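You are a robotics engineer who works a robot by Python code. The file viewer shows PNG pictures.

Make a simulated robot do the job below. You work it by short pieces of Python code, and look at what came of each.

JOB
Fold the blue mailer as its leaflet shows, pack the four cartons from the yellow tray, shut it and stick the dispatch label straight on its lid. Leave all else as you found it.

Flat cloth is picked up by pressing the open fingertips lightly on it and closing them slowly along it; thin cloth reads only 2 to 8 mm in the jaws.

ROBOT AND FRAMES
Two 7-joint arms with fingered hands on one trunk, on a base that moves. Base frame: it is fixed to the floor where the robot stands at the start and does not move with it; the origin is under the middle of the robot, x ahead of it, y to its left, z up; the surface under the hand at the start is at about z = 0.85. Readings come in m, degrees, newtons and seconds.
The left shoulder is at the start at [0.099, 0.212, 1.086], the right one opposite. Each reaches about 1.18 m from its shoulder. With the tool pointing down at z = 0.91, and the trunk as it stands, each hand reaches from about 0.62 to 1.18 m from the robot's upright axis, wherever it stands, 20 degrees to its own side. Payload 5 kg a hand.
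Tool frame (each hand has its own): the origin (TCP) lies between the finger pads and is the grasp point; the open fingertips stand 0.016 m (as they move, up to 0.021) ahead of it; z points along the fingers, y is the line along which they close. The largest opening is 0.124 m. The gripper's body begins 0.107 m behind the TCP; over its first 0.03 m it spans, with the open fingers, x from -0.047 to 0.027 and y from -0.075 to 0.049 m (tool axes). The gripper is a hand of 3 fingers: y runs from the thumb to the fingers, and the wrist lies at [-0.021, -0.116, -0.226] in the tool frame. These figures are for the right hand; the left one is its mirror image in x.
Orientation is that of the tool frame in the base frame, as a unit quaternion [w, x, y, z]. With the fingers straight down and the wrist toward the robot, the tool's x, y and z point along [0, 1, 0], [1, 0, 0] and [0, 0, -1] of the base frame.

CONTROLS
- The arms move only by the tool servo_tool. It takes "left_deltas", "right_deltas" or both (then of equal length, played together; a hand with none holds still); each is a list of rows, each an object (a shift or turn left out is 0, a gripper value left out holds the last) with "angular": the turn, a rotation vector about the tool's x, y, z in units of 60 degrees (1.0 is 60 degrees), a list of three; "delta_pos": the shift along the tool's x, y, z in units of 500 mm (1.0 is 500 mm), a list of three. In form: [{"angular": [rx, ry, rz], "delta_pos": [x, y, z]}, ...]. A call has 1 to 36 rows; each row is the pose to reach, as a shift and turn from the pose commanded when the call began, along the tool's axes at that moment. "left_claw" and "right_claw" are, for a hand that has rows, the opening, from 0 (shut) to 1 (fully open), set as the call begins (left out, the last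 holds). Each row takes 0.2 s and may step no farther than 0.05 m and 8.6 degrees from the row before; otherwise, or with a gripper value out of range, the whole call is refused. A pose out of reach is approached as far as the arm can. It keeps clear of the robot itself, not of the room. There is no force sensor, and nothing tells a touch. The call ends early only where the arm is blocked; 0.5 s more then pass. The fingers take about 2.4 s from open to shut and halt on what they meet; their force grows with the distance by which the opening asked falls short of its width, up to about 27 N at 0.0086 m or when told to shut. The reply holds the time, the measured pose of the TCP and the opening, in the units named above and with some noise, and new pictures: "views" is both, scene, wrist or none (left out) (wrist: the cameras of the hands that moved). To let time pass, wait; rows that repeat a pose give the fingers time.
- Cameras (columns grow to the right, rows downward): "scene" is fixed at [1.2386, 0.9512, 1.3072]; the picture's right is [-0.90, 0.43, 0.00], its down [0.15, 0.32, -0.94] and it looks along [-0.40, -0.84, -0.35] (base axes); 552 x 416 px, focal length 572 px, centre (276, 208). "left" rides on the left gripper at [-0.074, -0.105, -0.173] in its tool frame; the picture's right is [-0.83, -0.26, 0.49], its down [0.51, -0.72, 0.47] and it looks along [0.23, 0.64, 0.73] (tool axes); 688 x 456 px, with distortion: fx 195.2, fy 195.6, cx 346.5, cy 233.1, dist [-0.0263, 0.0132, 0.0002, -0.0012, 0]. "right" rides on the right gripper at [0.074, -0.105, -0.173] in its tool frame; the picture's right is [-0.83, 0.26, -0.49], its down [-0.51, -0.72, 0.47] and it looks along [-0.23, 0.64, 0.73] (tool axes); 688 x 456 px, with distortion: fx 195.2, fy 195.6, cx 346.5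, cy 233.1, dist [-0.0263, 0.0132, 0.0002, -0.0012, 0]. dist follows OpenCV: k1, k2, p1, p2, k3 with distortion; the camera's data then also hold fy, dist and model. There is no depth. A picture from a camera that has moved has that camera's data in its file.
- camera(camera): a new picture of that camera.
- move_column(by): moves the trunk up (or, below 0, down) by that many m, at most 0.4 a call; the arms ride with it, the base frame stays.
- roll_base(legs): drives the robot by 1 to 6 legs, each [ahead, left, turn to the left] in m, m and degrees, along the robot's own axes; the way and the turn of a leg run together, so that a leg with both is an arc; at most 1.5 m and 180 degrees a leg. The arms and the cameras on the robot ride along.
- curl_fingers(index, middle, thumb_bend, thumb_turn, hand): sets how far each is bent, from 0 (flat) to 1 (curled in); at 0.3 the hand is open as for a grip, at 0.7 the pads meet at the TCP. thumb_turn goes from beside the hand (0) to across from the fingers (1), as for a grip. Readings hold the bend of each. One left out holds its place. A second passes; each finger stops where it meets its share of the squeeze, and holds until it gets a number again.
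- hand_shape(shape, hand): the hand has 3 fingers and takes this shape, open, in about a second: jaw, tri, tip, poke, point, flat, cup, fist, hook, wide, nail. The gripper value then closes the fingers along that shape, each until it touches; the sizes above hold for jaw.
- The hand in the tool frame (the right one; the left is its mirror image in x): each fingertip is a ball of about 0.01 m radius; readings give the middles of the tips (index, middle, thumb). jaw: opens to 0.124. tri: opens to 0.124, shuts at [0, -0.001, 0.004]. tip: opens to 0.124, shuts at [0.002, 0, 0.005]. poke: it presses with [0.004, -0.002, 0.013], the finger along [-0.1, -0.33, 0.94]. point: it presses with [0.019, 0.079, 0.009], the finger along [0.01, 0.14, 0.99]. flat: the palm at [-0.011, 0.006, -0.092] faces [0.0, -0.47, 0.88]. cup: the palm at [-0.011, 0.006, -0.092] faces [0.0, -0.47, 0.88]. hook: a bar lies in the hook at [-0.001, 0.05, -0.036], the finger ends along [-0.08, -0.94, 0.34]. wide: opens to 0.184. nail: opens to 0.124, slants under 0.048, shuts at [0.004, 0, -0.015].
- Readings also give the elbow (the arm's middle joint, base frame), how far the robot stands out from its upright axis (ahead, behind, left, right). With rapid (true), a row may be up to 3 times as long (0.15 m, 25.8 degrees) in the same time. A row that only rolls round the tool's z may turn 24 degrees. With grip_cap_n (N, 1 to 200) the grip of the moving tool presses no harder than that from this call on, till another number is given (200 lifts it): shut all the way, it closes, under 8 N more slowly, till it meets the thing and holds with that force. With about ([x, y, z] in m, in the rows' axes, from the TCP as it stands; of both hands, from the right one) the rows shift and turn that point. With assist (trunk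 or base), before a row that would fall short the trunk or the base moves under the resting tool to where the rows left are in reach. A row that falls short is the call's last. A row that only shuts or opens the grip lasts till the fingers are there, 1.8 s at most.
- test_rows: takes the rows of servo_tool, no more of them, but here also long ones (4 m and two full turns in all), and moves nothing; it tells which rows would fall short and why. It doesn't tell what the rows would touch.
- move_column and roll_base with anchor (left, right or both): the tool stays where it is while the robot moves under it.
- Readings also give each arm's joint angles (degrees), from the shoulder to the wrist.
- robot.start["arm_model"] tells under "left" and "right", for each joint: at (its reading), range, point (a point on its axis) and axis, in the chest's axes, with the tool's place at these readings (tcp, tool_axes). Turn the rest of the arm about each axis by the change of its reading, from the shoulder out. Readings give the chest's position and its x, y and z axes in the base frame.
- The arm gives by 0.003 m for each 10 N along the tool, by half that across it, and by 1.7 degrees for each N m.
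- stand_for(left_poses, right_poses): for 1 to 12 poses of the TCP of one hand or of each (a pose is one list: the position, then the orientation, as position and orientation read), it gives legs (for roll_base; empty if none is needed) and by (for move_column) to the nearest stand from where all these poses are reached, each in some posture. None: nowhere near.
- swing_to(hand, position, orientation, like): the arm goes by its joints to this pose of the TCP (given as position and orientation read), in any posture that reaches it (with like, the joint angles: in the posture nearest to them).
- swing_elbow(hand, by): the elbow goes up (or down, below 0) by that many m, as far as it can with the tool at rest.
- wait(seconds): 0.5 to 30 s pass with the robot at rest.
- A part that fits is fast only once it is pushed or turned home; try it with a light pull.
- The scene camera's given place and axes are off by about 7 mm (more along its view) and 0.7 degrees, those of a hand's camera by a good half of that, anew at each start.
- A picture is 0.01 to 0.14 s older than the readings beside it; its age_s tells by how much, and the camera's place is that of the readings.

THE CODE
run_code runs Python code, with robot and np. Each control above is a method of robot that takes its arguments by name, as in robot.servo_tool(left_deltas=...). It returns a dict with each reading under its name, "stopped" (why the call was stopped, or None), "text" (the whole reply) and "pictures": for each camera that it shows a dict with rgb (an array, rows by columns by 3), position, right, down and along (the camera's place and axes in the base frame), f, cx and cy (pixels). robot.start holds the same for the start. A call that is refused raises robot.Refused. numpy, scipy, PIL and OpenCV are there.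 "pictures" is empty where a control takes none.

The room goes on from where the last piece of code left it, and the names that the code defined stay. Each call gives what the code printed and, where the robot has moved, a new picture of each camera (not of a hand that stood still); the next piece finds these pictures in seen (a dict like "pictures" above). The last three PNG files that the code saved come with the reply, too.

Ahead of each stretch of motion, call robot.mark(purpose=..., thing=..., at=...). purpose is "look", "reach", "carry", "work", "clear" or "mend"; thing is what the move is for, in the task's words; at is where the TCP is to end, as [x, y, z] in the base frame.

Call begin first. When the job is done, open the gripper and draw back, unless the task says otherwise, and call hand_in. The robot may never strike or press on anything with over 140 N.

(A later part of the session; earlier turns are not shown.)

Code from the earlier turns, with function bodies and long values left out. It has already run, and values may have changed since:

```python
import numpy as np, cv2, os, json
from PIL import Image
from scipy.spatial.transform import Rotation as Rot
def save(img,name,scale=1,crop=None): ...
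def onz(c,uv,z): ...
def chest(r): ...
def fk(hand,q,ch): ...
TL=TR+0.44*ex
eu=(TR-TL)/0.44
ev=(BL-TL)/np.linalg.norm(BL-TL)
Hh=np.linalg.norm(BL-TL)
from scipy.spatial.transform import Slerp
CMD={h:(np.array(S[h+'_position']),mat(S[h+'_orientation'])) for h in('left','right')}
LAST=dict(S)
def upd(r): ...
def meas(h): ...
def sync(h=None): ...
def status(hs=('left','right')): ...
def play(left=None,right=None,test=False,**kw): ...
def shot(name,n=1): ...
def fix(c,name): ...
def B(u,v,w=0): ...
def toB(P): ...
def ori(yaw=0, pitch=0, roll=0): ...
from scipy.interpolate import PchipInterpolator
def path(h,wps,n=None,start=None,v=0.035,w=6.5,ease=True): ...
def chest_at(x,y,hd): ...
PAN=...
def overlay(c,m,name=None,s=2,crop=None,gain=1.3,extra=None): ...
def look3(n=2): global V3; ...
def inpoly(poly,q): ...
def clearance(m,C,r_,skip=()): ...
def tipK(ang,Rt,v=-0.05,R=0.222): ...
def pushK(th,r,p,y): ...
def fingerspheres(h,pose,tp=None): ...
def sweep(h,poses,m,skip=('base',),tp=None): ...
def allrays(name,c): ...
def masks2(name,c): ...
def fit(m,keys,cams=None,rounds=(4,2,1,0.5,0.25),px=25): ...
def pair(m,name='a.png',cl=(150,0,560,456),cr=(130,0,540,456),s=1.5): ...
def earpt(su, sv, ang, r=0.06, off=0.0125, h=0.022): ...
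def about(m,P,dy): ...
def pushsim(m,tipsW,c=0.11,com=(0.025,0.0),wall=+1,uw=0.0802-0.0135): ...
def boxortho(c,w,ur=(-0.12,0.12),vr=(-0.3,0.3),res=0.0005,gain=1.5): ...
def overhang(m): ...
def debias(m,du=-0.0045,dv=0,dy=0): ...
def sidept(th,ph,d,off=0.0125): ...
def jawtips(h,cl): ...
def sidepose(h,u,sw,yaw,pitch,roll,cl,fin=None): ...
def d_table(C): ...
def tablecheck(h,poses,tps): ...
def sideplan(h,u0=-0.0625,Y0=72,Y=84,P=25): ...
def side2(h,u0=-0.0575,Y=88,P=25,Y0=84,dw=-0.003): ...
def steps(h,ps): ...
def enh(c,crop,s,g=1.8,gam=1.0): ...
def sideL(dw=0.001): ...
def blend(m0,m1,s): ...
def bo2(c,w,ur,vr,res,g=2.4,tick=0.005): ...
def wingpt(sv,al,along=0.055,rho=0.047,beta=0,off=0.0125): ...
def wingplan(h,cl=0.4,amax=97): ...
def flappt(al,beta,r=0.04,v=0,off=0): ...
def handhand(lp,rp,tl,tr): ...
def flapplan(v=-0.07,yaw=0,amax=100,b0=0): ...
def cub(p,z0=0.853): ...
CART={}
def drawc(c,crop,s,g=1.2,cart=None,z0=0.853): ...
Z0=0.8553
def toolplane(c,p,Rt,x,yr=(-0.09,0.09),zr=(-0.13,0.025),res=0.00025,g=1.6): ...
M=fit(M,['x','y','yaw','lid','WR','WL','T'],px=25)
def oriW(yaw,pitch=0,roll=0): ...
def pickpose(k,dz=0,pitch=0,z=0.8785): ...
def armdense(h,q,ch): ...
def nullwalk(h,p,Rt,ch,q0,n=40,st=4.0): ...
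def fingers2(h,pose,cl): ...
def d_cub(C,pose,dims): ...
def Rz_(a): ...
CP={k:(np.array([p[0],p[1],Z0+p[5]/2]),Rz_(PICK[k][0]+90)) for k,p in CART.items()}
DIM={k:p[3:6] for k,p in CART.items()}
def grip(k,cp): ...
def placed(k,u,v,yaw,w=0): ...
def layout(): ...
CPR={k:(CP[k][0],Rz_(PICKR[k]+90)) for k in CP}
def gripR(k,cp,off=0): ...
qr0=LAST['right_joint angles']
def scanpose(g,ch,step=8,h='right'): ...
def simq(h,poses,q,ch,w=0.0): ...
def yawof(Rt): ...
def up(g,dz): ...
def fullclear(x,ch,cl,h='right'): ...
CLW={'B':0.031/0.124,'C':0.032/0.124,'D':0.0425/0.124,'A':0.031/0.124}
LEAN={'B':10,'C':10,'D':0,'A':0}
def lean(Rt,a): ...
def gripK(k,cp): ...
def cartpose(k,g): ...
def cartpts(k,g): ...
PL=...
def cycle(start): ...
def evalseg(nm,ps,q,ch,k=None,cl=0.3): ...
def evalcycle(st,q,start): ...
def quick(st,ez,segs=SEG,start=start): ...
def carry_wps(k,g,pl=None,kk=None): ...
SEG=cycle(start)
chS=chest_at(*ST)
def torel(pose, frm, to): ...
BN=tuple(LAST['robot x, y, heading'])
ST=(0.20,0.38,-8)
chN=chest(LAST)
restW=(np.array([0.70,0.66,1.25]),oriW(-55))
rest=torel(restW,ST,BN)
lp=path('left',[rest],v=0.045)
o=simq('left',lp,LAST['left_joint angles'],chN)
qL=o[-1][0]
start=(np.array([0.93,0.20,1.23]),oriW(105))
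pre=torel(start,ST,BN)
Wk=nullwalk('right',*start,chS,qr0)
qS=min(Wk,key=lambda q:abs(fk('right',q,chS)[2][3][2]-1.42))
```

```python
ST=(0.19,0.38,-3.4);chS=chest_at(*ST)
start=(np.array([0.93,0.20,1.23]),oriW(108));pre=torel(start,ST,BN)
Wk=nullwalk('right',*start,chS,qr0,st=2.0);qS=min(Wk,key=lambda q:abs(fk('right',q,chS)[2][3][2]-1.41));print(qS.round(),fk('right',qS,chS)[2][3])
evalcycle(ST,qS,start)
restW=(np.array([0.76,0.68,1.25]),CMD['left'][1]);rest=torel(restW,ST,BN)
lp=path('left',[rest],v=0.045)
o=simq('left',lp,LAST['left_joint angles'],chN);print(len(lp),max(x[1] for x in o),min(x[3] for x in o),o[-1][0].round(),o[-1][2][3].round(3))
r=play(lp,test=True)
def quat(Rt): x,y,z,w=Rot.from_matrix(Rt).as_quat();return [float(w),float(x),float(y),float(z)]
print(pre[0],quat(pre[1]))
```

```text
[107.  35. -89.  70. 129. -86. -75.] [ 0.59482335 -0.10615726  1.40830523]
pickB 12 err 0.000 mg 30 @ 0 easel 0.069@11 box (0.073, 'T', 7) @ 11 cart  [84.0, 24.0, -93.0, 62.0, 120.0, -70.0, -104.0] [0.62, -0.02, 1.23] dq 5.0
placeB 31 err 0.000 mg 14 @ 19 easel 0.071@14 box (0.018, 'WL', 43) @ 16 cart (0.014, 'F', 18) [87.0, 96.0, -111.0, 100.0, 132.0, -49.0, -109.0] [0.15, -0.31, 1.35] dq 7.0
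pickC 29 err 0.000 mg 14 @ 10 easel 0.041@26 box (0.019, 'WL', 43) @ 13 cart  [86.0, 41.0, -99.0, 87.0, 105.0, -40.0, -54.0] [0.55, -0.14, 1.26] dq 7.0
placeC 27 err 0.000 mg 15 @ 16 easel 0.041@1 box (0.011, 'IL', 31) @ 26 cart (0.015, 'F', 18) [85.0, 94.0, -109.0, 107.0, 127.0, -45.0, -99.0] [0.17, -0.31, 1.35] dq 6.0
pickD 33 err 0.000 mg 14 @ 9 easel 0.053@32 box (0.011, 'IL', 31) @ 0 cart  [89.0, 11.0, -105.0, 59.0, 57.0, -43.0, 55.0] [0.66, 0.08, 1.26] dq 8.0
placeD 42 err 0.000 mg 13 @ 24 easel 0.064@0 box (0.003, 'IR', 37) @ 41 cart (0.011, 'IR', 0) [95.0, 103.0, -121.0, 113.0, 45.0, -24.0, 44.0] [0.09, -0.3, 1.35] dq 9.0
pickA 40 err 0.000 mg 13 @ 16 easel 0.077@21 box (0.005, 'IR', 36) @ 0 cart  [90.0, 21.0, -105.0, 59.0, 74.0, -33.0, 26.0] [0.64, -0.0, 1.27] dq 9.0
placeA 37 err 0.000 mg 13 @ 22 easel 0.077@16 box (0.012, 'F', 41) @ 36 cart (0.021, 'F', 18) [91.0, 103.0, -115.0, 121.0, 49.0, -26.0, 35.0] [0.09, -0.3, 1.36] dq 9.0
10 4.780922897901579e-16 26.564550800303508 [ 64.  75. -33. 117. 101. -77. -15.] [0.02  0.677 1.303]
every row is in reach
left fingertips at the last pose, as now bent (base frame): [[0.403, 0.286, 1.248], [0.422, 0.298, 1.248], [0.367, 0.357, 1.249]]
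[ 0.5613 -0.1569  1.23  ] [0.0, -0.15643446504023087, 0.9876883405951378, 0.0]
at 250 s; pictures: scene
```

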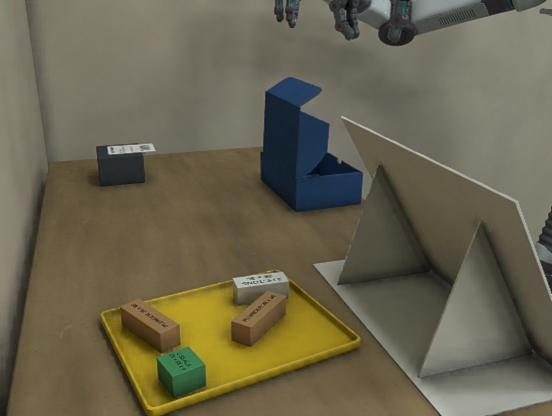

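```python
robot.mark(purpose='clear',thing='left hand out of the way of the tray',at=rest[0].tolist())
r=play(lp)
robot.mark(purpose='reach',thing='cartons in the yellow tray',at=pre[0].tolist())
r=robot.swing_to(hand='right',position=pre[0].tolist(),orientation=quat(pre[1]),like=[float(x) for x in qS]);upd(r);CMD['right']=pre
status();print(LAST['stands out'],LAST['chest position'],LAST['robot x, y, heading'])
```

```text
t 255.1 stopped None
left [0.3894 0.3213 1.2543] err mm [-1.9 -1.8  4.3] deg [ 0.1 -0.1  0. ] gap 0.0587 q [64.3, 74.3, -32.8, 117.3, 101.0, -77.7, -14.4] elbow [0.0199, 0.6759, 1.3004] bend [0.51, 0.51, 0.51, 1.0]
right [ 0.5632 -0.1592  1.2292] err mm [ 1.9 -2.3 -0.8] deg [-0.1 -0.   0.1] gap 0.0497 q [103.4, 34.1, -83.0, 69.1, 124.9, -89.3, -74.1] elbow [0.2283, -0.4579, 1.3888] bend [0.54, 0.54, 0.54, 1.0]
[0.873, 0.26, 0.757, 0.536] [-0.1778, 0.0203, 1.3686] [-0.179, 0.0231, -3.4]
at 255 s; pictures: scene, right, left
```

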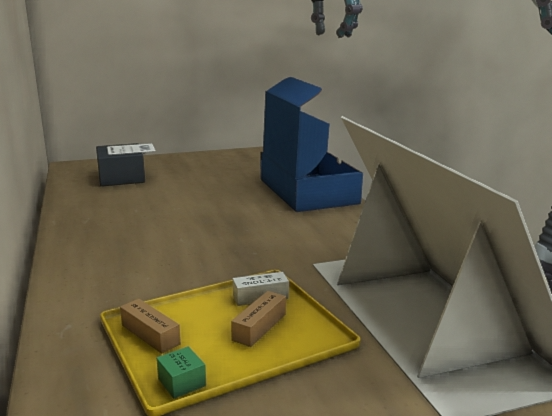

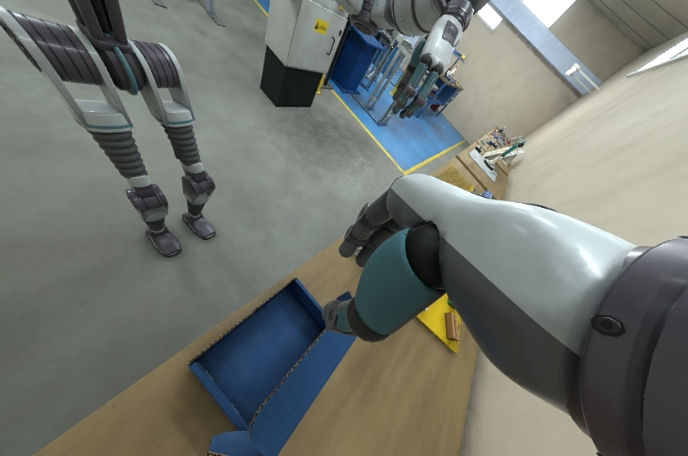

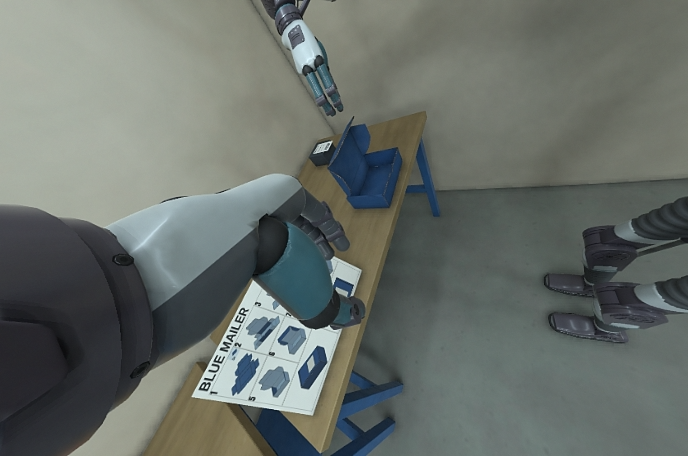

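```python
c=fix(shot('left',1),'left')
print(onz(c,[[403,385],[395,425],[438,215],[544,281],[549,318]],0.0).round(3))
save(enh(c,(260,330,460,456),5,1.6),'a.png')
LB=c;RBk=fix(shot('right',2),'right')
```

```text
[[ 0.636  0.607  0.   ]
 [ 0.66   0.801  0.   ]
 [ 0.483 -0.576  0.   ]
 [-0.068 -0.089  0.   ]
 [-0.058  0.104  0.   ]]
at 255 s; pictures: a.png
```

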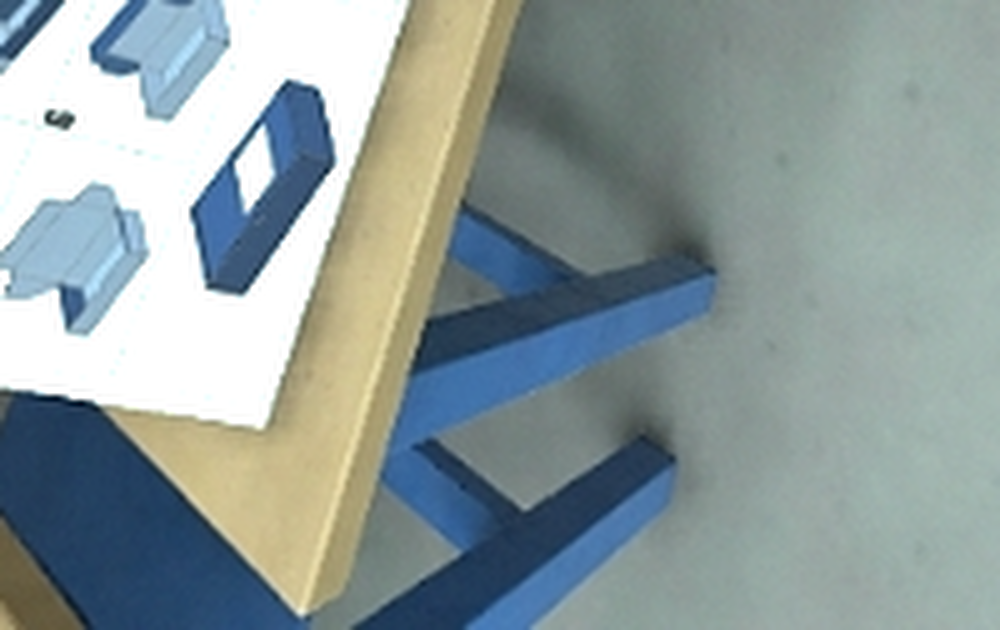

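```python
BN=tuple(LAST['robot x, y, heading'])
d=Rz_(-BN[2])@np.array([ST[0]-BN[0],ST[1]-BN[1],0]);print(d)
robot.mark(purpose='reach',thing='cartons in the yellow tray',at=start[0].tolist())
r=robot.roll_base(legs=[[float(d[0]),float(d[1]),0.0]]);upd(r);sync()
status();print(LAST['robot x, y, heading'],LAST['chest position'])
```

```text
[0.34718405 0.37815585 0.        ]
t 258.7 stopped None
left [0.7511 0.6788 1.2534] err mm [0. 0. 0.] deg [0. 0. 0.] gap 0.0587 q [64.3, 74.3, -32.8, 117.2, 101.0, -77.7, -14.4] elbow [0.3795, 1.0263, 1.2973] bend [0.51, 0.51, 0.51, 1.0]
right [0.9271 0.2017 1.2282] err mm [0. 0. 0.] deg [0. 0. 0.] gap 0.0497 q [103.3, 34.2, -82.9, 69.2, 124.9, -89.1, -73.9] elbow [0.5924, -0.1054, 1.3874] bend [0.54, 0.54, 0.54, 1.0]
[0.1872, 0.3743, -3.1] [0.186, 0.3723, 1.3675]
at 259 s; pictures: scene, right, left
```

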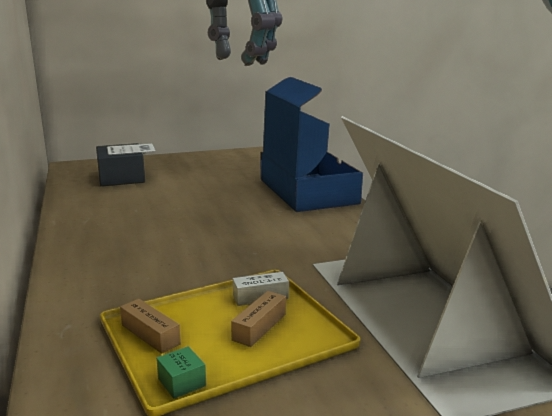

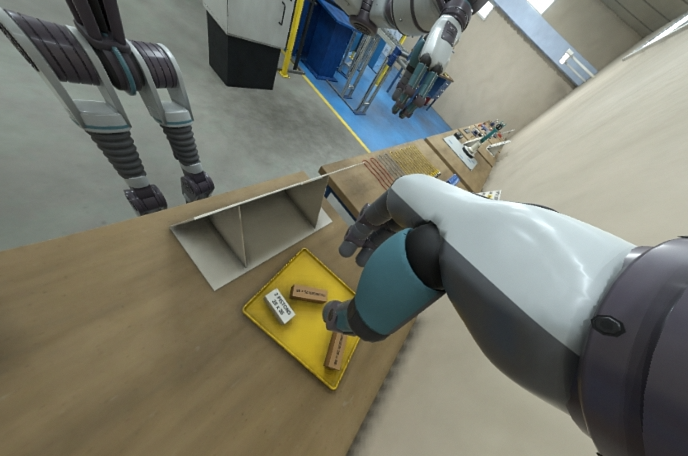

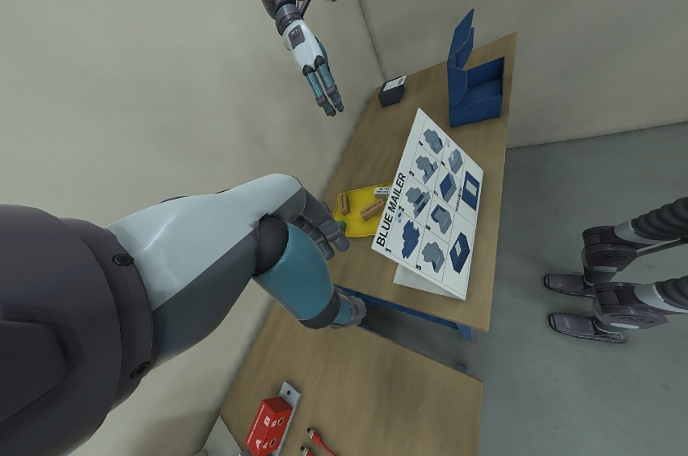

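```python
look3(3);RT2=V3['right'];LT2=V3['left']
Image.fromarray(drawc(V3['right'],(230,240,370,400),6,1.1,z0=Z0)).save('a.png')
Image.fromarray(drawc(V3['scene'],(100,260,320,410),5,1.2,z0=Z0)).save('b.png')
c=V3['right'];im=overlay(c,M,None,2,None,1.1,extra=np.array([TL,TL+0.44*eu,TL+Hh*ev]));Image.fromarray(im[250:650,250:800]).save('c.png')
```

```text
at 259 s; pictures: a.png, b.png, c.png
```

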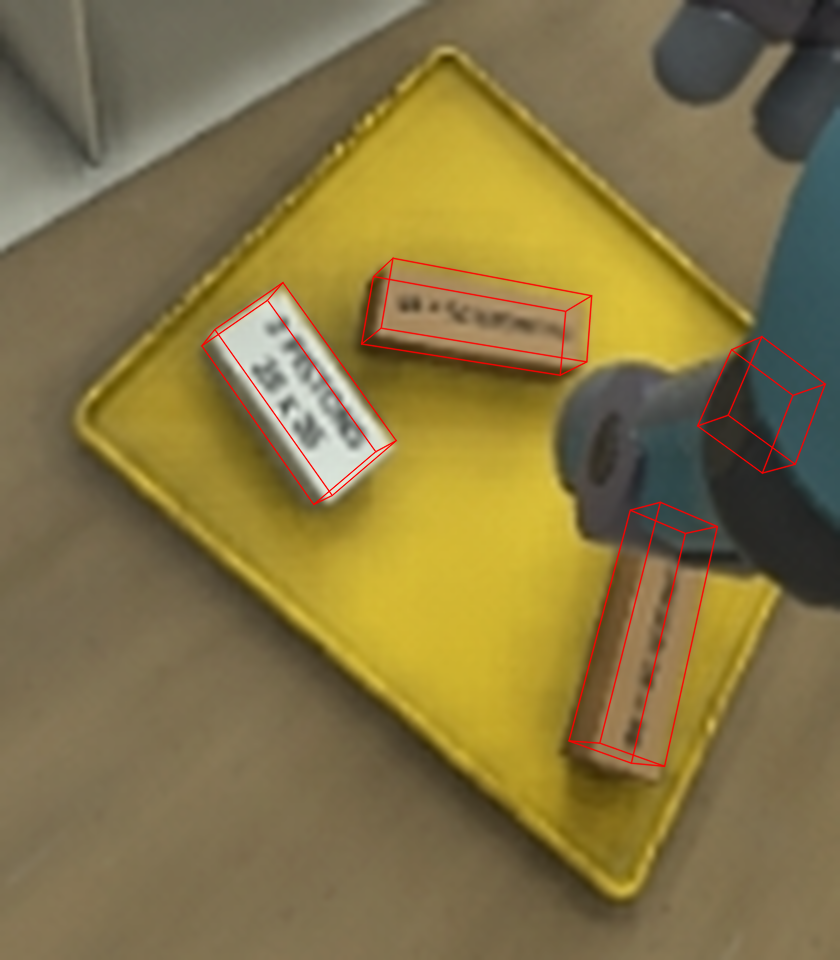

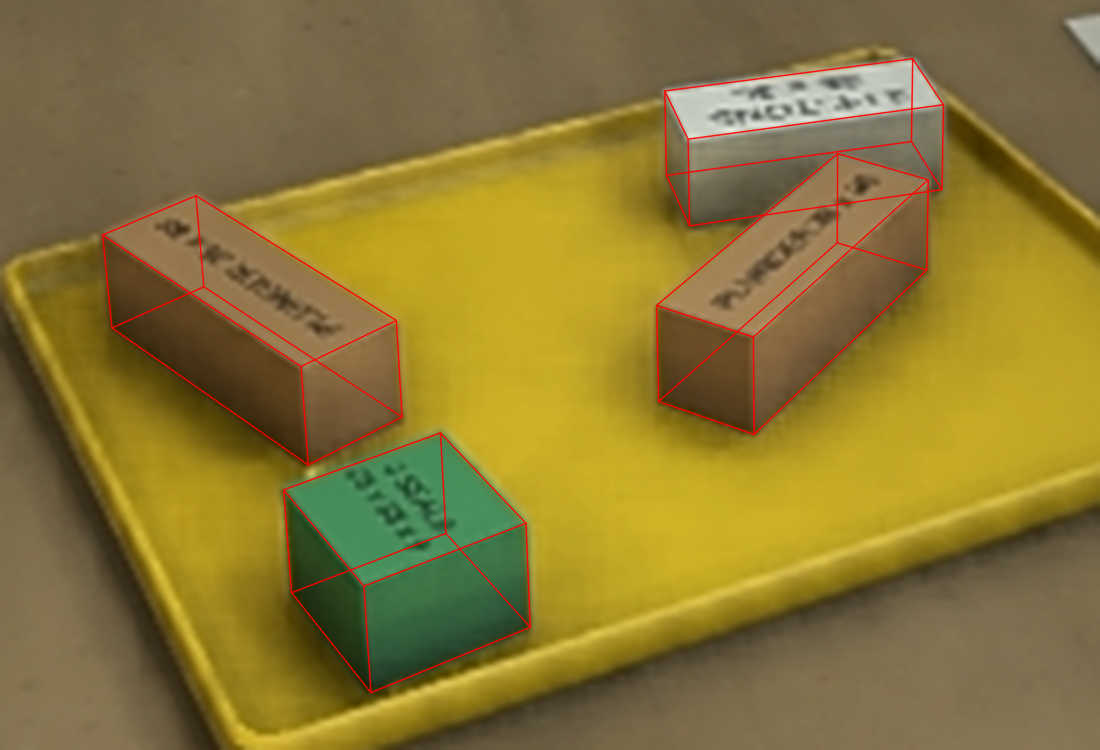

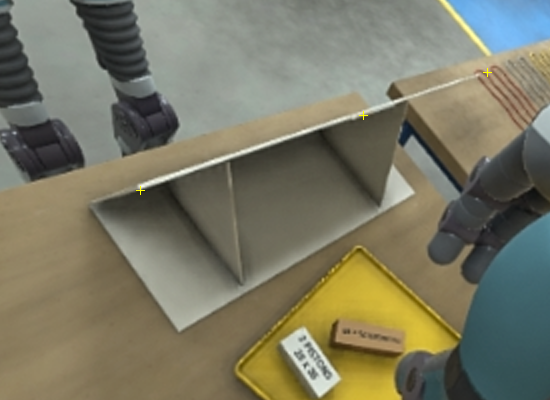

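```python
g=gripK('B',CPR['B']);print(g[0],yawof(g[1]))
for cl in(0.36,0.40):
    C2,r2=fingers2('right',g,cl);print(cl,{k:round(float((d_cub(C2,CP[k],DIM[k])-r2).min()),4) for k in'BC'},(C2[:,2]-r2).min())
ps=path('right',[up(g,0.16),up(g,0.055)],v=0.04)
o=evalseg('pickB',ps,LAST['right_joint angles'],chest(LAST))
robot.mark(purpose='reach',thing='near brown carton',at=g[0].tolist())
r=play(None,ps,right_claw=0.38);status(['right'])
look3(3)
Image.fromarray(drawc(V3['right'],(230,220,420,400),5,1.1,z0=Z0)).save('a.png')
```

```text
[0.92713397 0.29830335 0.87913685] 124.90000000000002
0.36 {'B': 0.007, 'C': 0.0085} 0.8629329531583125
0.4 {'B': 0.0095, 'C': 0.0075} 0.8629329531583125
pickB 9 err 0.000 mg 27 @ 0 easel 0.083@8 box (0.077, 'T', 7) @ 8 cart  [85.0, 25.0, -87.0, 64.0, 117.0, -75.0, -99.0] [0.62, -0.03, 1.24] dq 5.0
t 261.0 stopped None
right [0.9254 0.2965 0.9362] err mm [-1.7 -1.8  2.1] deg [ 0.1 -0.3 -0. ] gap 0.0464 q [84.4, 25.2, -86.5, 64.5, 116.4, -74.9, -99.3] elbow [0.61, -0.0371, 1.2404] bend [0.55, 0.55, 0.55, 1.0]
at 261 s; pictures: scene, right, a.png
```

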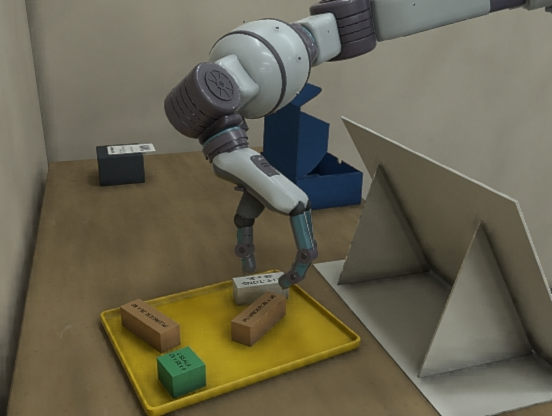

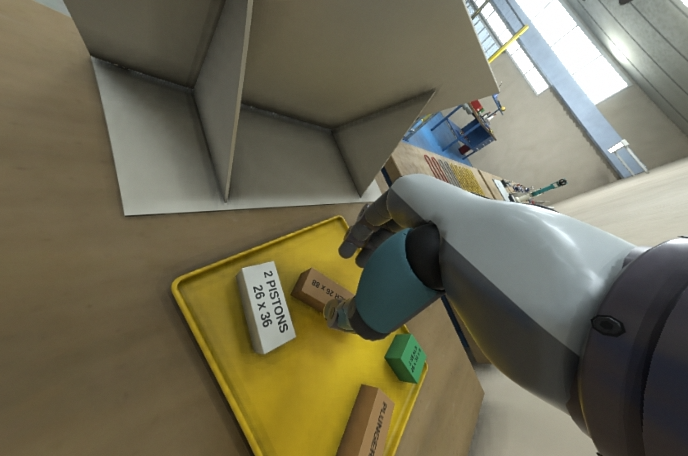

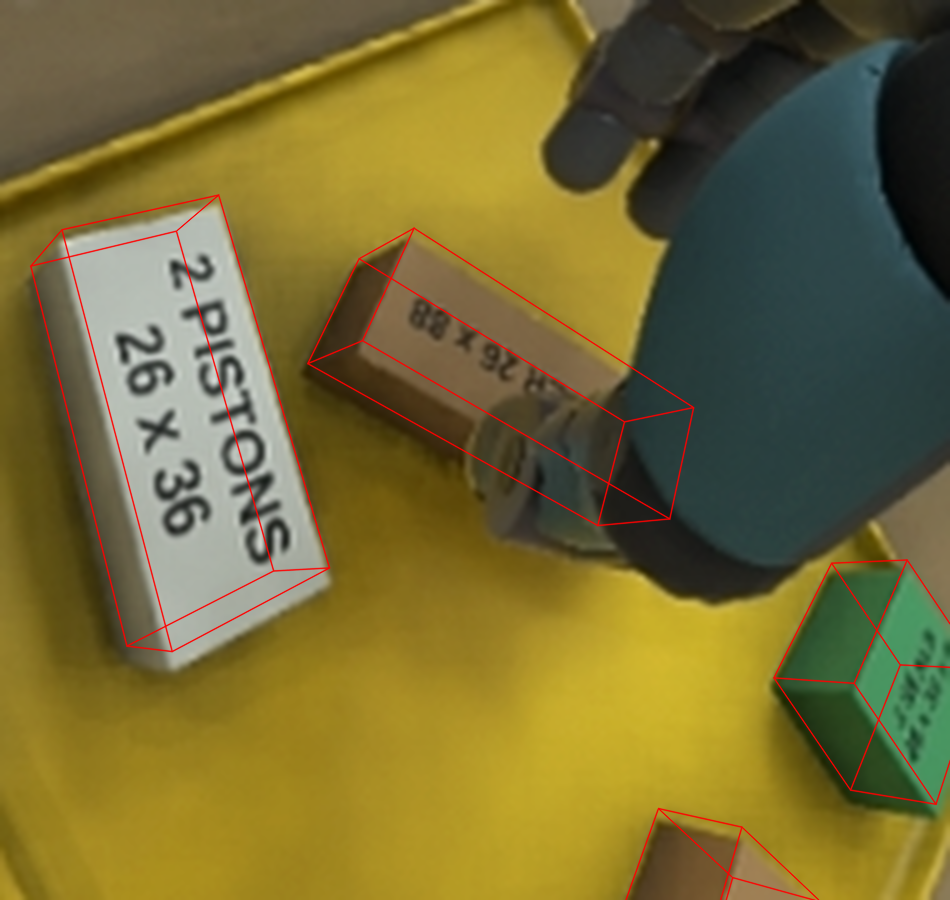

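```python
for k in 'ABCD':
    CART[k][0]+=0.0025;CP[k]=(CP[k][0]+[0.0025,0,0],CP[k][1]);CPR[k]=(CPR[k][0]+[0.0025,0,0],CPR[k][1])
EB=np.array([0.0015,0.0015,-0.002])
g=gripK('B',CPR['B']);gc=(g[0]+EB,g[1])
r=play(None,path('right',[gc],v=0.018))
status(['right']);print(meas('right')[0]-g[0])
r=play(None,[gc],right_claw=0.0,grip_cap_n=12);status(['right']);print(LAST['right_fingertips'])
```

```text
t 262.3 stopped None
right [0.9308 0.2988 0.879 ] err mm [-0.3 -1.   1.9] deg [ 0.1 -0.3 -0. ] gap 0.0464 q [81.0, 22.4, -86.8, 58.6, 115.5, -73.6, -103.7] elbow [0.6125, -0.0149, 1.2135] bend [0.55, 0.55, 0.55, 1.0]
[ 0.00116603  0.00049665 -0.00013685]
t 263.6 stopped None
right [0.9303 0.2987 0.8785] err mm [-0.8 -1.1  1.4] deg [ 0.1 -0.3 -0. ] gap 0.0276 q [80.9, 22.5, -86.8, 58.6, 115.5, -73.6, -103.7] elbow [0.6125, -0.0149, 1.2135] bend [0.61, 0.61, 0.61, 1.0]
[[0.0094, 0.0228, 0.0043], [-0.0154, 0.0221, 0.0048], [0.0001, -0.0248, 0.004]]
at 264 s; pictures: scene, right
```

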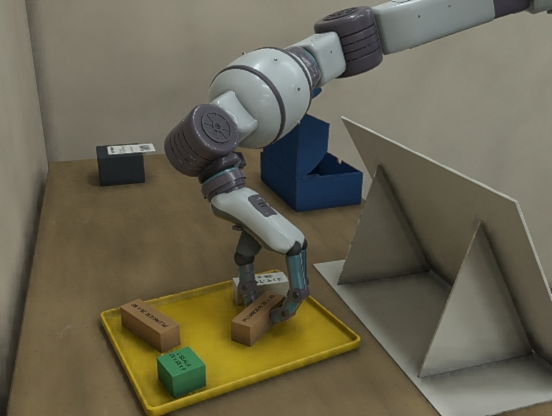

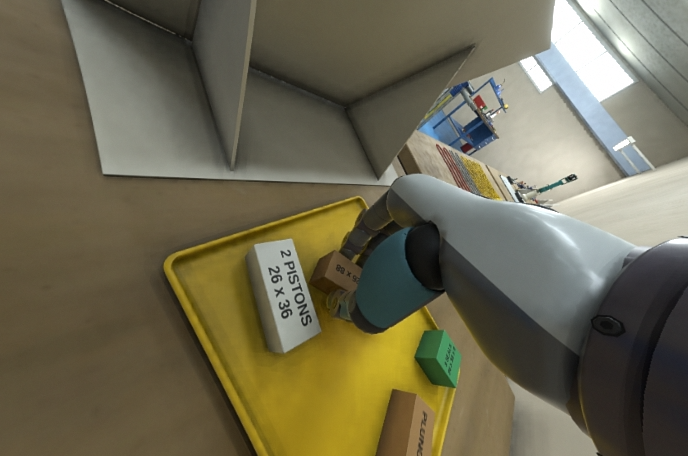

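```python
GR={'B':meas('right')}
w=carry_wps('B',g)
ps=path('right',w[:-1],v=0.036)
o=evalseg('placeB',ps,LAST['right_joint angles'],chest(LAST),'B',0.23)
if min(x[3] for x in o)>8 and len(ps)<=36:
    robot.mark(purpose='carry',thing='near brown carton',at=PL['B'][0].tolist())
    r=play(None,ps);status(['right'])
    look3(2)
    overlay(V3['right'],M,'a.png',3,(180,130,480,420),1.3,extra=cartpts('B',meas('right')))
```

```text
placeB 29 err 0.000 mg 14 @ 19 easel 0.068@0 box (0.019, 'WL', 43) @ 16 cart (0.012, 'F', 18) [80.0, 99.0, -97.0, 104.0, 130.0, -53.0, -103.0] [0.13, -0.32, 1.37] dq 7.0
t 270.0 stopped None
right [ 0.544  -0.2236  0.9369] err mm [-4.5 -2.5 -0.1] deg [ 0.1  0.2 -0.1] gap 0.0271 q [79.0, 99.5, -96.9, 104.2, 130.7, -53.5, -103.9] elbow [0.1261, -0.3183, 1.3785] bend [0.62, 0.62, 0.61, 1.0]
at 270 s; pictures: scene, right, a.png
```

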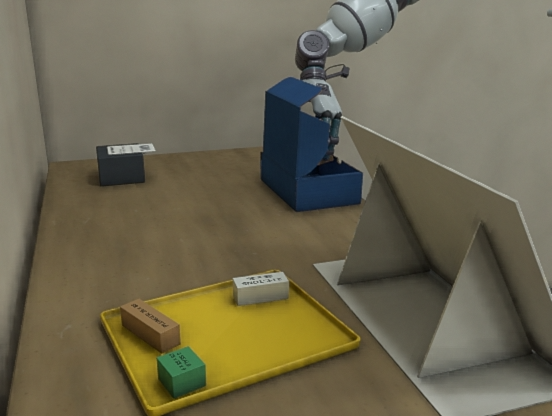

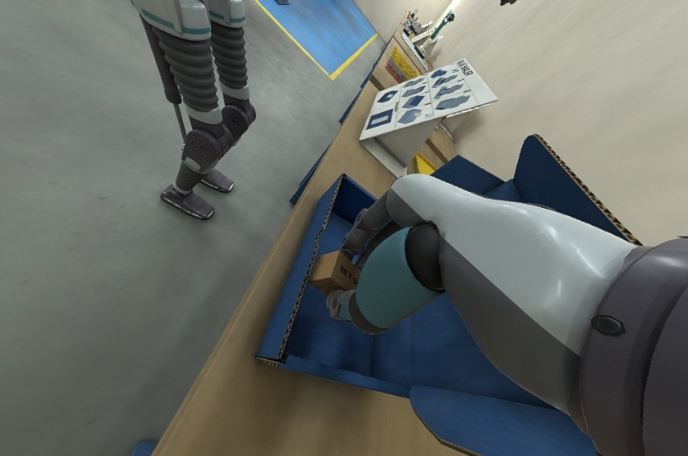

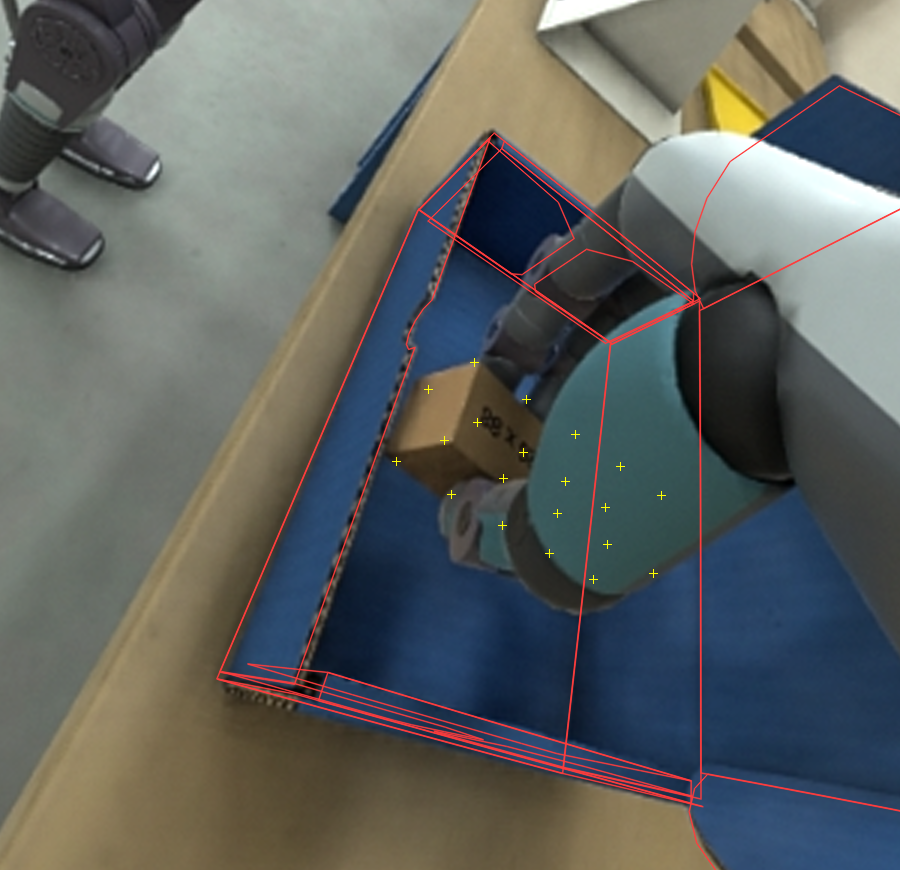

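```python
EP=np.array([0.0055,0.002,0.0])
pl=(PL['B'][0]+EP,PL['B'][1])
r=play(None,path('right',[pl],v=0.02));status(['right']);print(toB(meas('right')[0]))
robot.mark(purpose='clear',thing='near brown carton',at=pl[0].tolist())
r=play(None,[pl],right_claw=0.37);status(['right'])
look3(2)
overlay(V3['right'],M,'a.png',3,(180,130,480,420),1.3,extra=cartpts('B',meas('right')))
```

```text
t 271.3 stopped None
right [ 0.5546 -0.2196  0.8789] err mm [-1.4 -0.3  3.9] deg [ 0.2 -0.4 -0.1] gap 0.0274 q [76.0, 94.8, -100.4, 100.3, 133.7, -47.7, -109.3] elbow [0.1596, -0.3214, 1.3573] bend [0.63, 0.63, 0.61, 1.0]
[-0.03408005 -0.02985176  0.0269    ]
t 272.7 stopped None
right [ 0.5546 -0.2205  0.8752] err mm [-1.4 -1.2  0.2] deg [ 0.1 -0.2  0. ] gap 0.0454 q [75.9, 94.6, -100.5, 100.2, 133.7, -47.6, -109.4] elbow [0.1637, -0.3214, 1.3594] bend [0.56, 0.55, 0.56, 1.0]
at 273 s; pictures: scene, right, a.png
```

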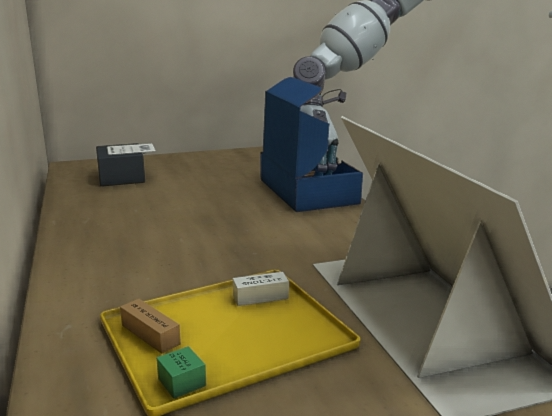

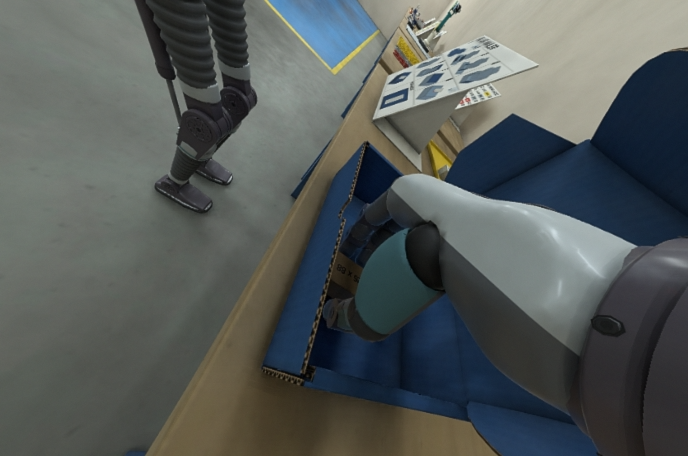

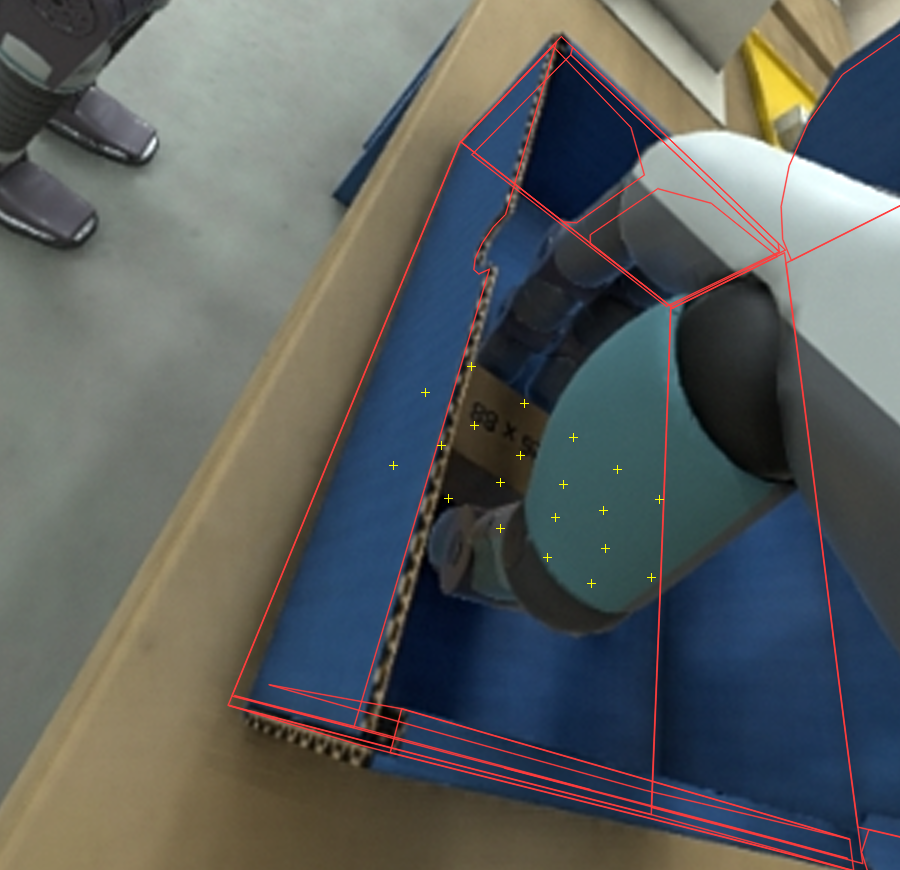

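```python
for k in 'CD': PL[k]=(PL[k][0]+[0,0,0.002],PL[k][1])
g=gripK('C',CPR['C']);gc=(g[0]+[0.001,0.001,-0.0015],g[1])
w=carry_wps('C',g,kk='B')[-2::-1];w[0]=(w[0][0]+[0.004,0.002,0],w[0][1]);w[-1]=up(gc,0.035)
ps=path('right',w+[gc],v=0.036)
o=evalseg('pickC',ps,LAST['right_joint angles'],chest(LAST),None,0.37)
print([ (round(float((d_cub(fingers2('right',p,0.37)[0],CP['C'],DIM['C'])-fingers2('right',p,0.37)[1]).min()),4),round(float(p[0][2]),3)) for p in ps[-7:]])
steps('right',ps)
```

```text
pickC 29 err 0.000 mg 14 @ 10 easel 0.041@25 box (0.019, 'WL', 43) @ 13 cart  [79.0, 40.0, -88.0, 85.0, 99.0, -46.0, -53.0] [0.54, -0.14, 1.22] dq 7.0
[(0.0651, 0.958), (0.047, 0.948), (0.0366, 0.938), (0.0264, 0.927), (0.0196, 0.915), (0.0088, 0.898), (0.0059, 0.877)]
steps [(0.021, 0.0), (0.02, 0.0), (0.019, 0.0), (0.022, 0.0), (0.027, 0.0), (0.02, 0.1), (0.028, 0.3), (0.036, 0.3), (0.039, 0.3), (0.036, 0.3), (0.025, 0.3), (0.021, 0.2), (0.038, 0.2), (0.048, 0.2), (0.047, 0.2), (0.042, 0.2), (0.046, 0.3), (0.043, 0.2), (0.034, 0.2), (0.022, 0.2), (0.025, 0.4), (0.032, 0.4), (0.032, 0.3), (0.028, 0.3), (0.025, 0.8), (0.026, 1.1), (0.018, 1.0), (0.016, 0.2), (0.021, 0.0)]
at 273 s; pictures: none, as the robot has not moved
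```

```python
def pathv(h,wps,vs,start=None,w=7.0):
    # vs: speed (m per row) at the start and at each waypoint
    p0,R0_=start or CMD[h];Ps=np.array([p0]+[x[0] for x in wps]);Rs=Rot.from_matrix([R0_]+[x[1] for x in wps])
    L=np.maximum(np.linalg.norm(np.diff(Ps,axis=0),axis=1),np.degrees((Rs[:-1].inv()*Rs[1:]).magnitude())/w*0.04)+1e-5
    S=np.r_[0,np.cumsum(L)];fp=PchipInterpolator(S,Ps) if len(wps)>1 else (lambda t:Ps[0]+(Ps[1]-Ps[0])*t/S[-1]);fr=Slerp(S,Rs)
    s=np.linspace(0,S[-1],800);P=np.array([fp(x) for x in s]);ds=np.maximum(np.linalg.norm(np.diff(P,axis=0),axis=1),np.degrees((fr(s[:-1]).inv()*fr(s[1:])).magnitude())/w*0.04)
    T=np.r_[0,np.cumsum(ds/np.interp(s[1:],S,vs))];m=int(np.ceil(T[-1]))
    while True:
        ss=np.interp(np.linspace(0,T[-1],m+1),T,s);out=[(np.array(fp(x)),fr(min(x,S[-1])).as_matrix()) for x in ss]
        if all(np.linalg.norm(a[0]-b_[0])<0.049 and np.degrees(Rot.from_matrix(a[1].T@b_[1]).magnitude())<8.45 for a,b_ in zip(out[:-1],out[1:])): return out[1:]
        m+=1
def armlid(o,ch):
    d=[]
    for x in o:
        C,r_,pts=armdense('right',x[0],ch);d.append(clearance(M,C,r_,[k for k in PAN if k not in('T','WL','WR','lid')]))
    return min(d),int(np.argmin([a[0] for a in d]))
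w[-1]=up(gc,0.04);w[-2]=(w[-2][0]+[0,0.01,0.005],w[-2][1])
ps=pathv('right',w+[gc],[0.015,0.03,0.032,0.04,0.045,0.042,0.028,0.018,0.009])
o=evalseg('pickC',ps,LAST['right_joint angles'],chest(LAST),None,0.37);print(armlid(o,chest(LAST)))
print([(toB(p[0])*1000).round().tolist() for p in ps[:9]],[((p[0]-gc[0])*1000).round().tolist() for p in ps[-7:]])
```

```text
pickC 28 err 0.000 mg 14 @ 9 easel 0.038@23 box (0.018, 'WL', 41) @ 11 cart  [79.0, 40.0, -88.0, 85.0, 99.0, -46.0, -53.0] [0.54, -0.14, 1.22] dq 9.0
((0.024, 'T', 6), 27)
[[-33.0, -29.0, 39.0], [-34.0, -29.0, 59.0], [-36.0, -30.0, 85.0], [-47.0, -20.0, 110.0], [-57.0, 3.0, 126.0], [-59.0, 35.0, 129.0], [-61.0, 68.0, 131.0], [-63.0, 102.0, 132.0], [-63.0, 138.0, 133.0]] [[4.0, -48.0, 74.0], [3.0, -24.0, 63.0], [1.0, -6.0, 51.0], [0.0, 0.0, 35.0], [0.0, 0.0, 21.0], [0.0, 0.0, 9.0], [0.0, 0.0, 0.0]]
at 273 s; pictures: none, as the robot has not moved
```

```python
def rest_cycle(q,ch,cur,pk,ks):
    for k in ks:
        g=gripK(k,CPR[k]);a=path('right',carry_wps(k,g,kk=pk)[-2::-1]+[g],start=cur)
        o=evalseg('pick'+k,a,q,ch,None,CLW[k]+0.06);print('   lid',armlid(o,ch));q=o[-1][0]
        o=evalseg('place'+k,path('right',carry_wps(k,g),start=g),q,ch,k,CLW[k]);print('   lid',armlid(o,ch));q=o[-1][0];cur=PL[k];pk=k
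rest_cycle(LAST['right_joint angles'],chest(LAST),CMD['right'],'B','CDA')
```

```text
pickC 29 err 0.000 mg 14 @ 10 easel 0.043@25 box (0.019, 'WL', 43) @ 13 cart  [79.0, 40.0, -88.0, 85.0, 99.0, -46.0, -52.0] [0.54, -0.14, 1.22] dq 7.0
   lid ((0.025, 'T', 6), 28)
placeC 27 err 0.000 mg 15 @ 16 easel 0.043@1 box (0.013, 'IL', 31) @ 26 cart (0.016, 'F', 18) [73.0, 94.0, -97.0, 107.0, 128.0, -44.0, -99.0] [0.17, -0.32, 1.36] dq 7.0
   lid ((0.015, 'T', 0), 26)
pickD 32 err 0.000 mg 15 @ 8 easel 0.020@31 box (0.012, 'IL', 31) @ 0 cart  [84.0, 11.0, -92.0, 56.0, 51.0, -48.0, 48.0] [0.64, 0.08, 1.22] dq 7.0
   lid ((0.017, 'T', 0), 0)
placeD 42 err 0.000 mg 13 @ 24 easel 0.033@0 box (0.004, 'IR', 37) @ 41 cart (0.011, 'IR', 0) [81.0, 101.0, -109.0, 113.0, 41.0, -23.0, 52.0] [0.11, -0.31, 1.37] dq 9.0
   lid ((0.018, 'WR', 14), 39)
pickA 40 err 0.000 mg 13 @ 16 easel 0.063@39 box (0.005, 'IR', 36) @ 0 cart  [82.0, 21.0, -88.0, 57.0, 66.0, -41.0, 20.0] [0.62, -0.0, 1.22] dq 9.0
   lid ((0.018, 'WR', 14), 0)
placeA 37 err 0.000 mg 13 @ 22 easel 0.070@0 box (0.015, 'F', 41) @ 36 cart (0.021, 'F', 18) [75.0, 102.0, -101.0, 121.0, 45.0, -24.0, 43.0] [0.11, -0.31, 1.38] dq 11.0
   lid ((0.029, 'T', 12), 33)
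at 273 s; pictures: none, as the robot has not moved
```

```python
robot.mark(purpose='reach',thing='white carton',at=g[0].tolist())
r=play(None,ps);status(['right']);print(meas('right')[0]-g[0])
look3(2)
Image.fromarray(drawc(V3['right'],(230,200,420,400),5,1.1,cart={k:CART[k] for k in'ACD'},z0=Z0)).save('a.png')
overlay(V3['scene'],M,'b.png',3,(220,40,420,240),1.3)
```

```text
t 278.8 stopped None
right [0.8942 0.238  0.88  ] err mm [-1.  -1.   2.7] deg [ 0.   0.  -0.2] gap 0.0461 q [80.2, 40.1, -90.4, 84.5, 100.6, -44.5, -52.9] elbow [0.5411, -0.1422, 1.229] bend [0.55, 0.55, 0.55, 1.0]
[-3.25309959e-05  1.67251100e-05  1.18483088e-03]
at 279 s; pictures: scene, right, a.png, b.png
```

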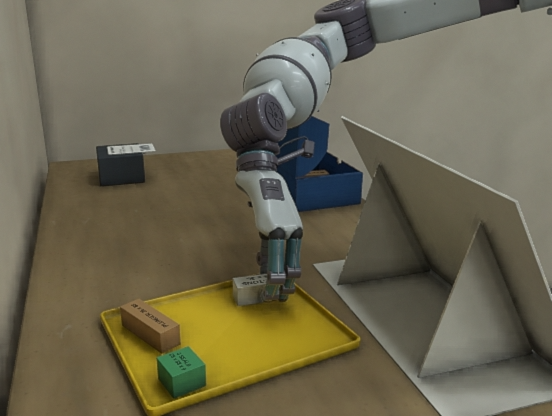

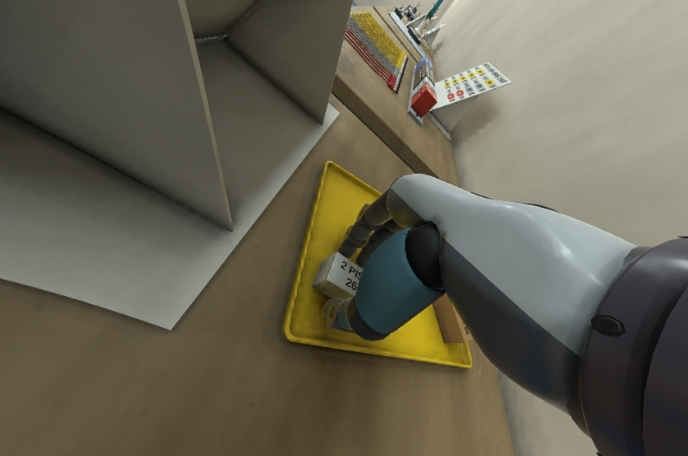

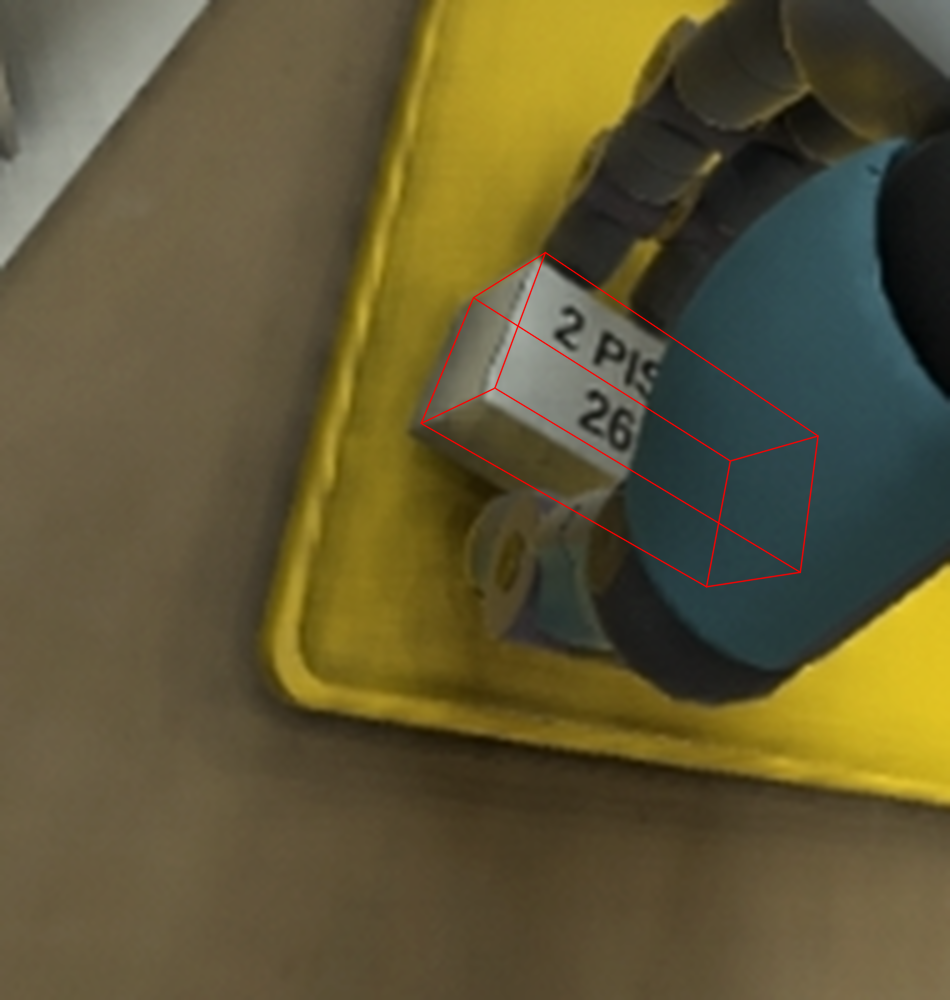

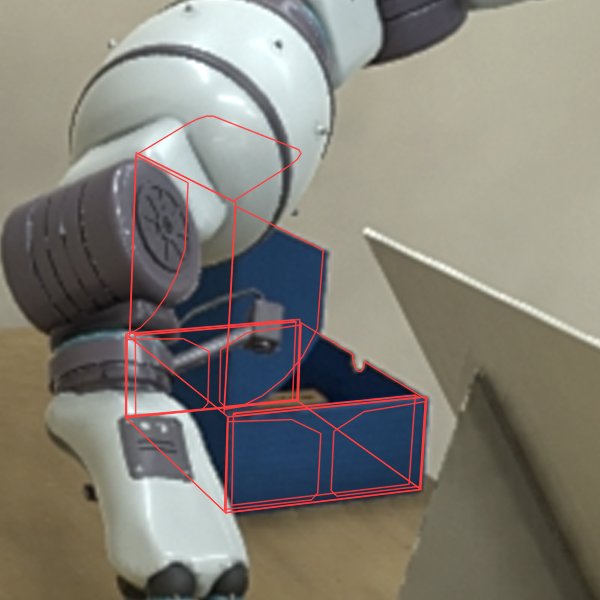

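```python
r=robot.swing_elbow(hand='right',by=0.05);upd(r);status(['right'])
r=play(None,[gc],right_claw=0.0,grip_cap_n=12);status(['right']);print(LAST['right_fingertips'])
GR['C']=meas('right')
w=carry_wps('C',g);w[0]=up(gc,0.032)
for i in(-1,-2,-3): w[i]=(w[i][0]+[0.004,0.0015,0],w[i][1])
ps=pathv('right',w[:-1],[0.012,0.022,0.032,0.044,0.045,0.038,0.028,0.016])
o=evalseg('placeC',ps,LAST['right_joint angles'],chest(LAST),'C',0.23);print(armlid(o,chest(LAST)))
rest_cycle(o[-1][0],chest(LAST),PL['C'],'C','DA')
```

```text
t 279.9 stopped None
right [0.894  0.2364 0.878 ] err mm [-1.2 -2.6  0.7] deg [ 0.   0.  -0.2] gap 0.0461 q [89.6, 39.3, -104.9, 84.7, 111.0, -36.8, -56.1] elbow [0.5582, -0.1374, 1.2807] bend [0.55, 0.55, 0.55, 1.0]
t 281.2 stopped None
right [0.8938 0.2365 0.8782] err mm [-1.4 -2.5  0.9] deg [ 0.   0.  -0.2] gap 0.0276 q [89.6, 39.2, -104.9, 84.7, 111.0, -36.9, -56.1] elbow [0.5582, -0.1374, 1.2807] bend [0.61, 0.61, 0.61, 1.0]
[[0.0077, 0.0233, 0.0047], [-0.0162, 0.0235, 0.0047], [-0.0002, -0.0262, 0.0046]]
placeC 22 err 0.000 mg 16 @ 15 easel 0.042@2 box (0.023, 'T', 9) @ 21 cart (0.017, 'F', 18) [96.0, 98.0, -112.0, 110.0, 122.0, -52.0, -91.0] [0.13, -0.32, 1.35] dq 6.0
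((0.023, 'T', 9), 21)
pickD 32 err 0.000 mg 15 @ 8 easel 0.065@31 box (0.012, 'IL', 31) @ 0 cart  [94.0, 8.0, -116.0, 55.0, 66.0, -37.0, 57.0] [0.66, 0.1, 1.29] dq 8.0
   lid ((0.017, 'T', 0), 0)
placeD 42 err 0.000 mg 14 @ 24 easel 0.075@14 box (0.004, 'IR', 37) @ 41 cart (0.011, 'IR', 0) [107.0, 104.0, -130.0, 113.0, 47.0, -27.0, 40.0] [0.08, -0.31, 1.33] dq 9.0
   lid ((0.018, 'WR', 14), 39)
pickA 40 err 0.000 mg 14 @ 16 easel 0.076@21 box (0.005, 'IR', 36) @ 0 cart  [95.0, 18.0, -118.0, 56.0, 86.0, -27.0, 25.0] [0.65, 0.02, 1.3] dq 9.0
   lid ((0.018, 'WR', 14), 0)
placeA 37 err 0.000 mg 14 @ 22 easel 0.077@16 box (0.015, 'F', 41) @ 36 cart (0.021, 'F', 18) [104.0, 104.0, -125.0, 121.0, 51.0, -29.0, 32.0] [0.08, -0.31, 1.34] dq 8.0
   lid ((0.029, 'T', 12), 33)
at 281 s; pictures: scene, right
```

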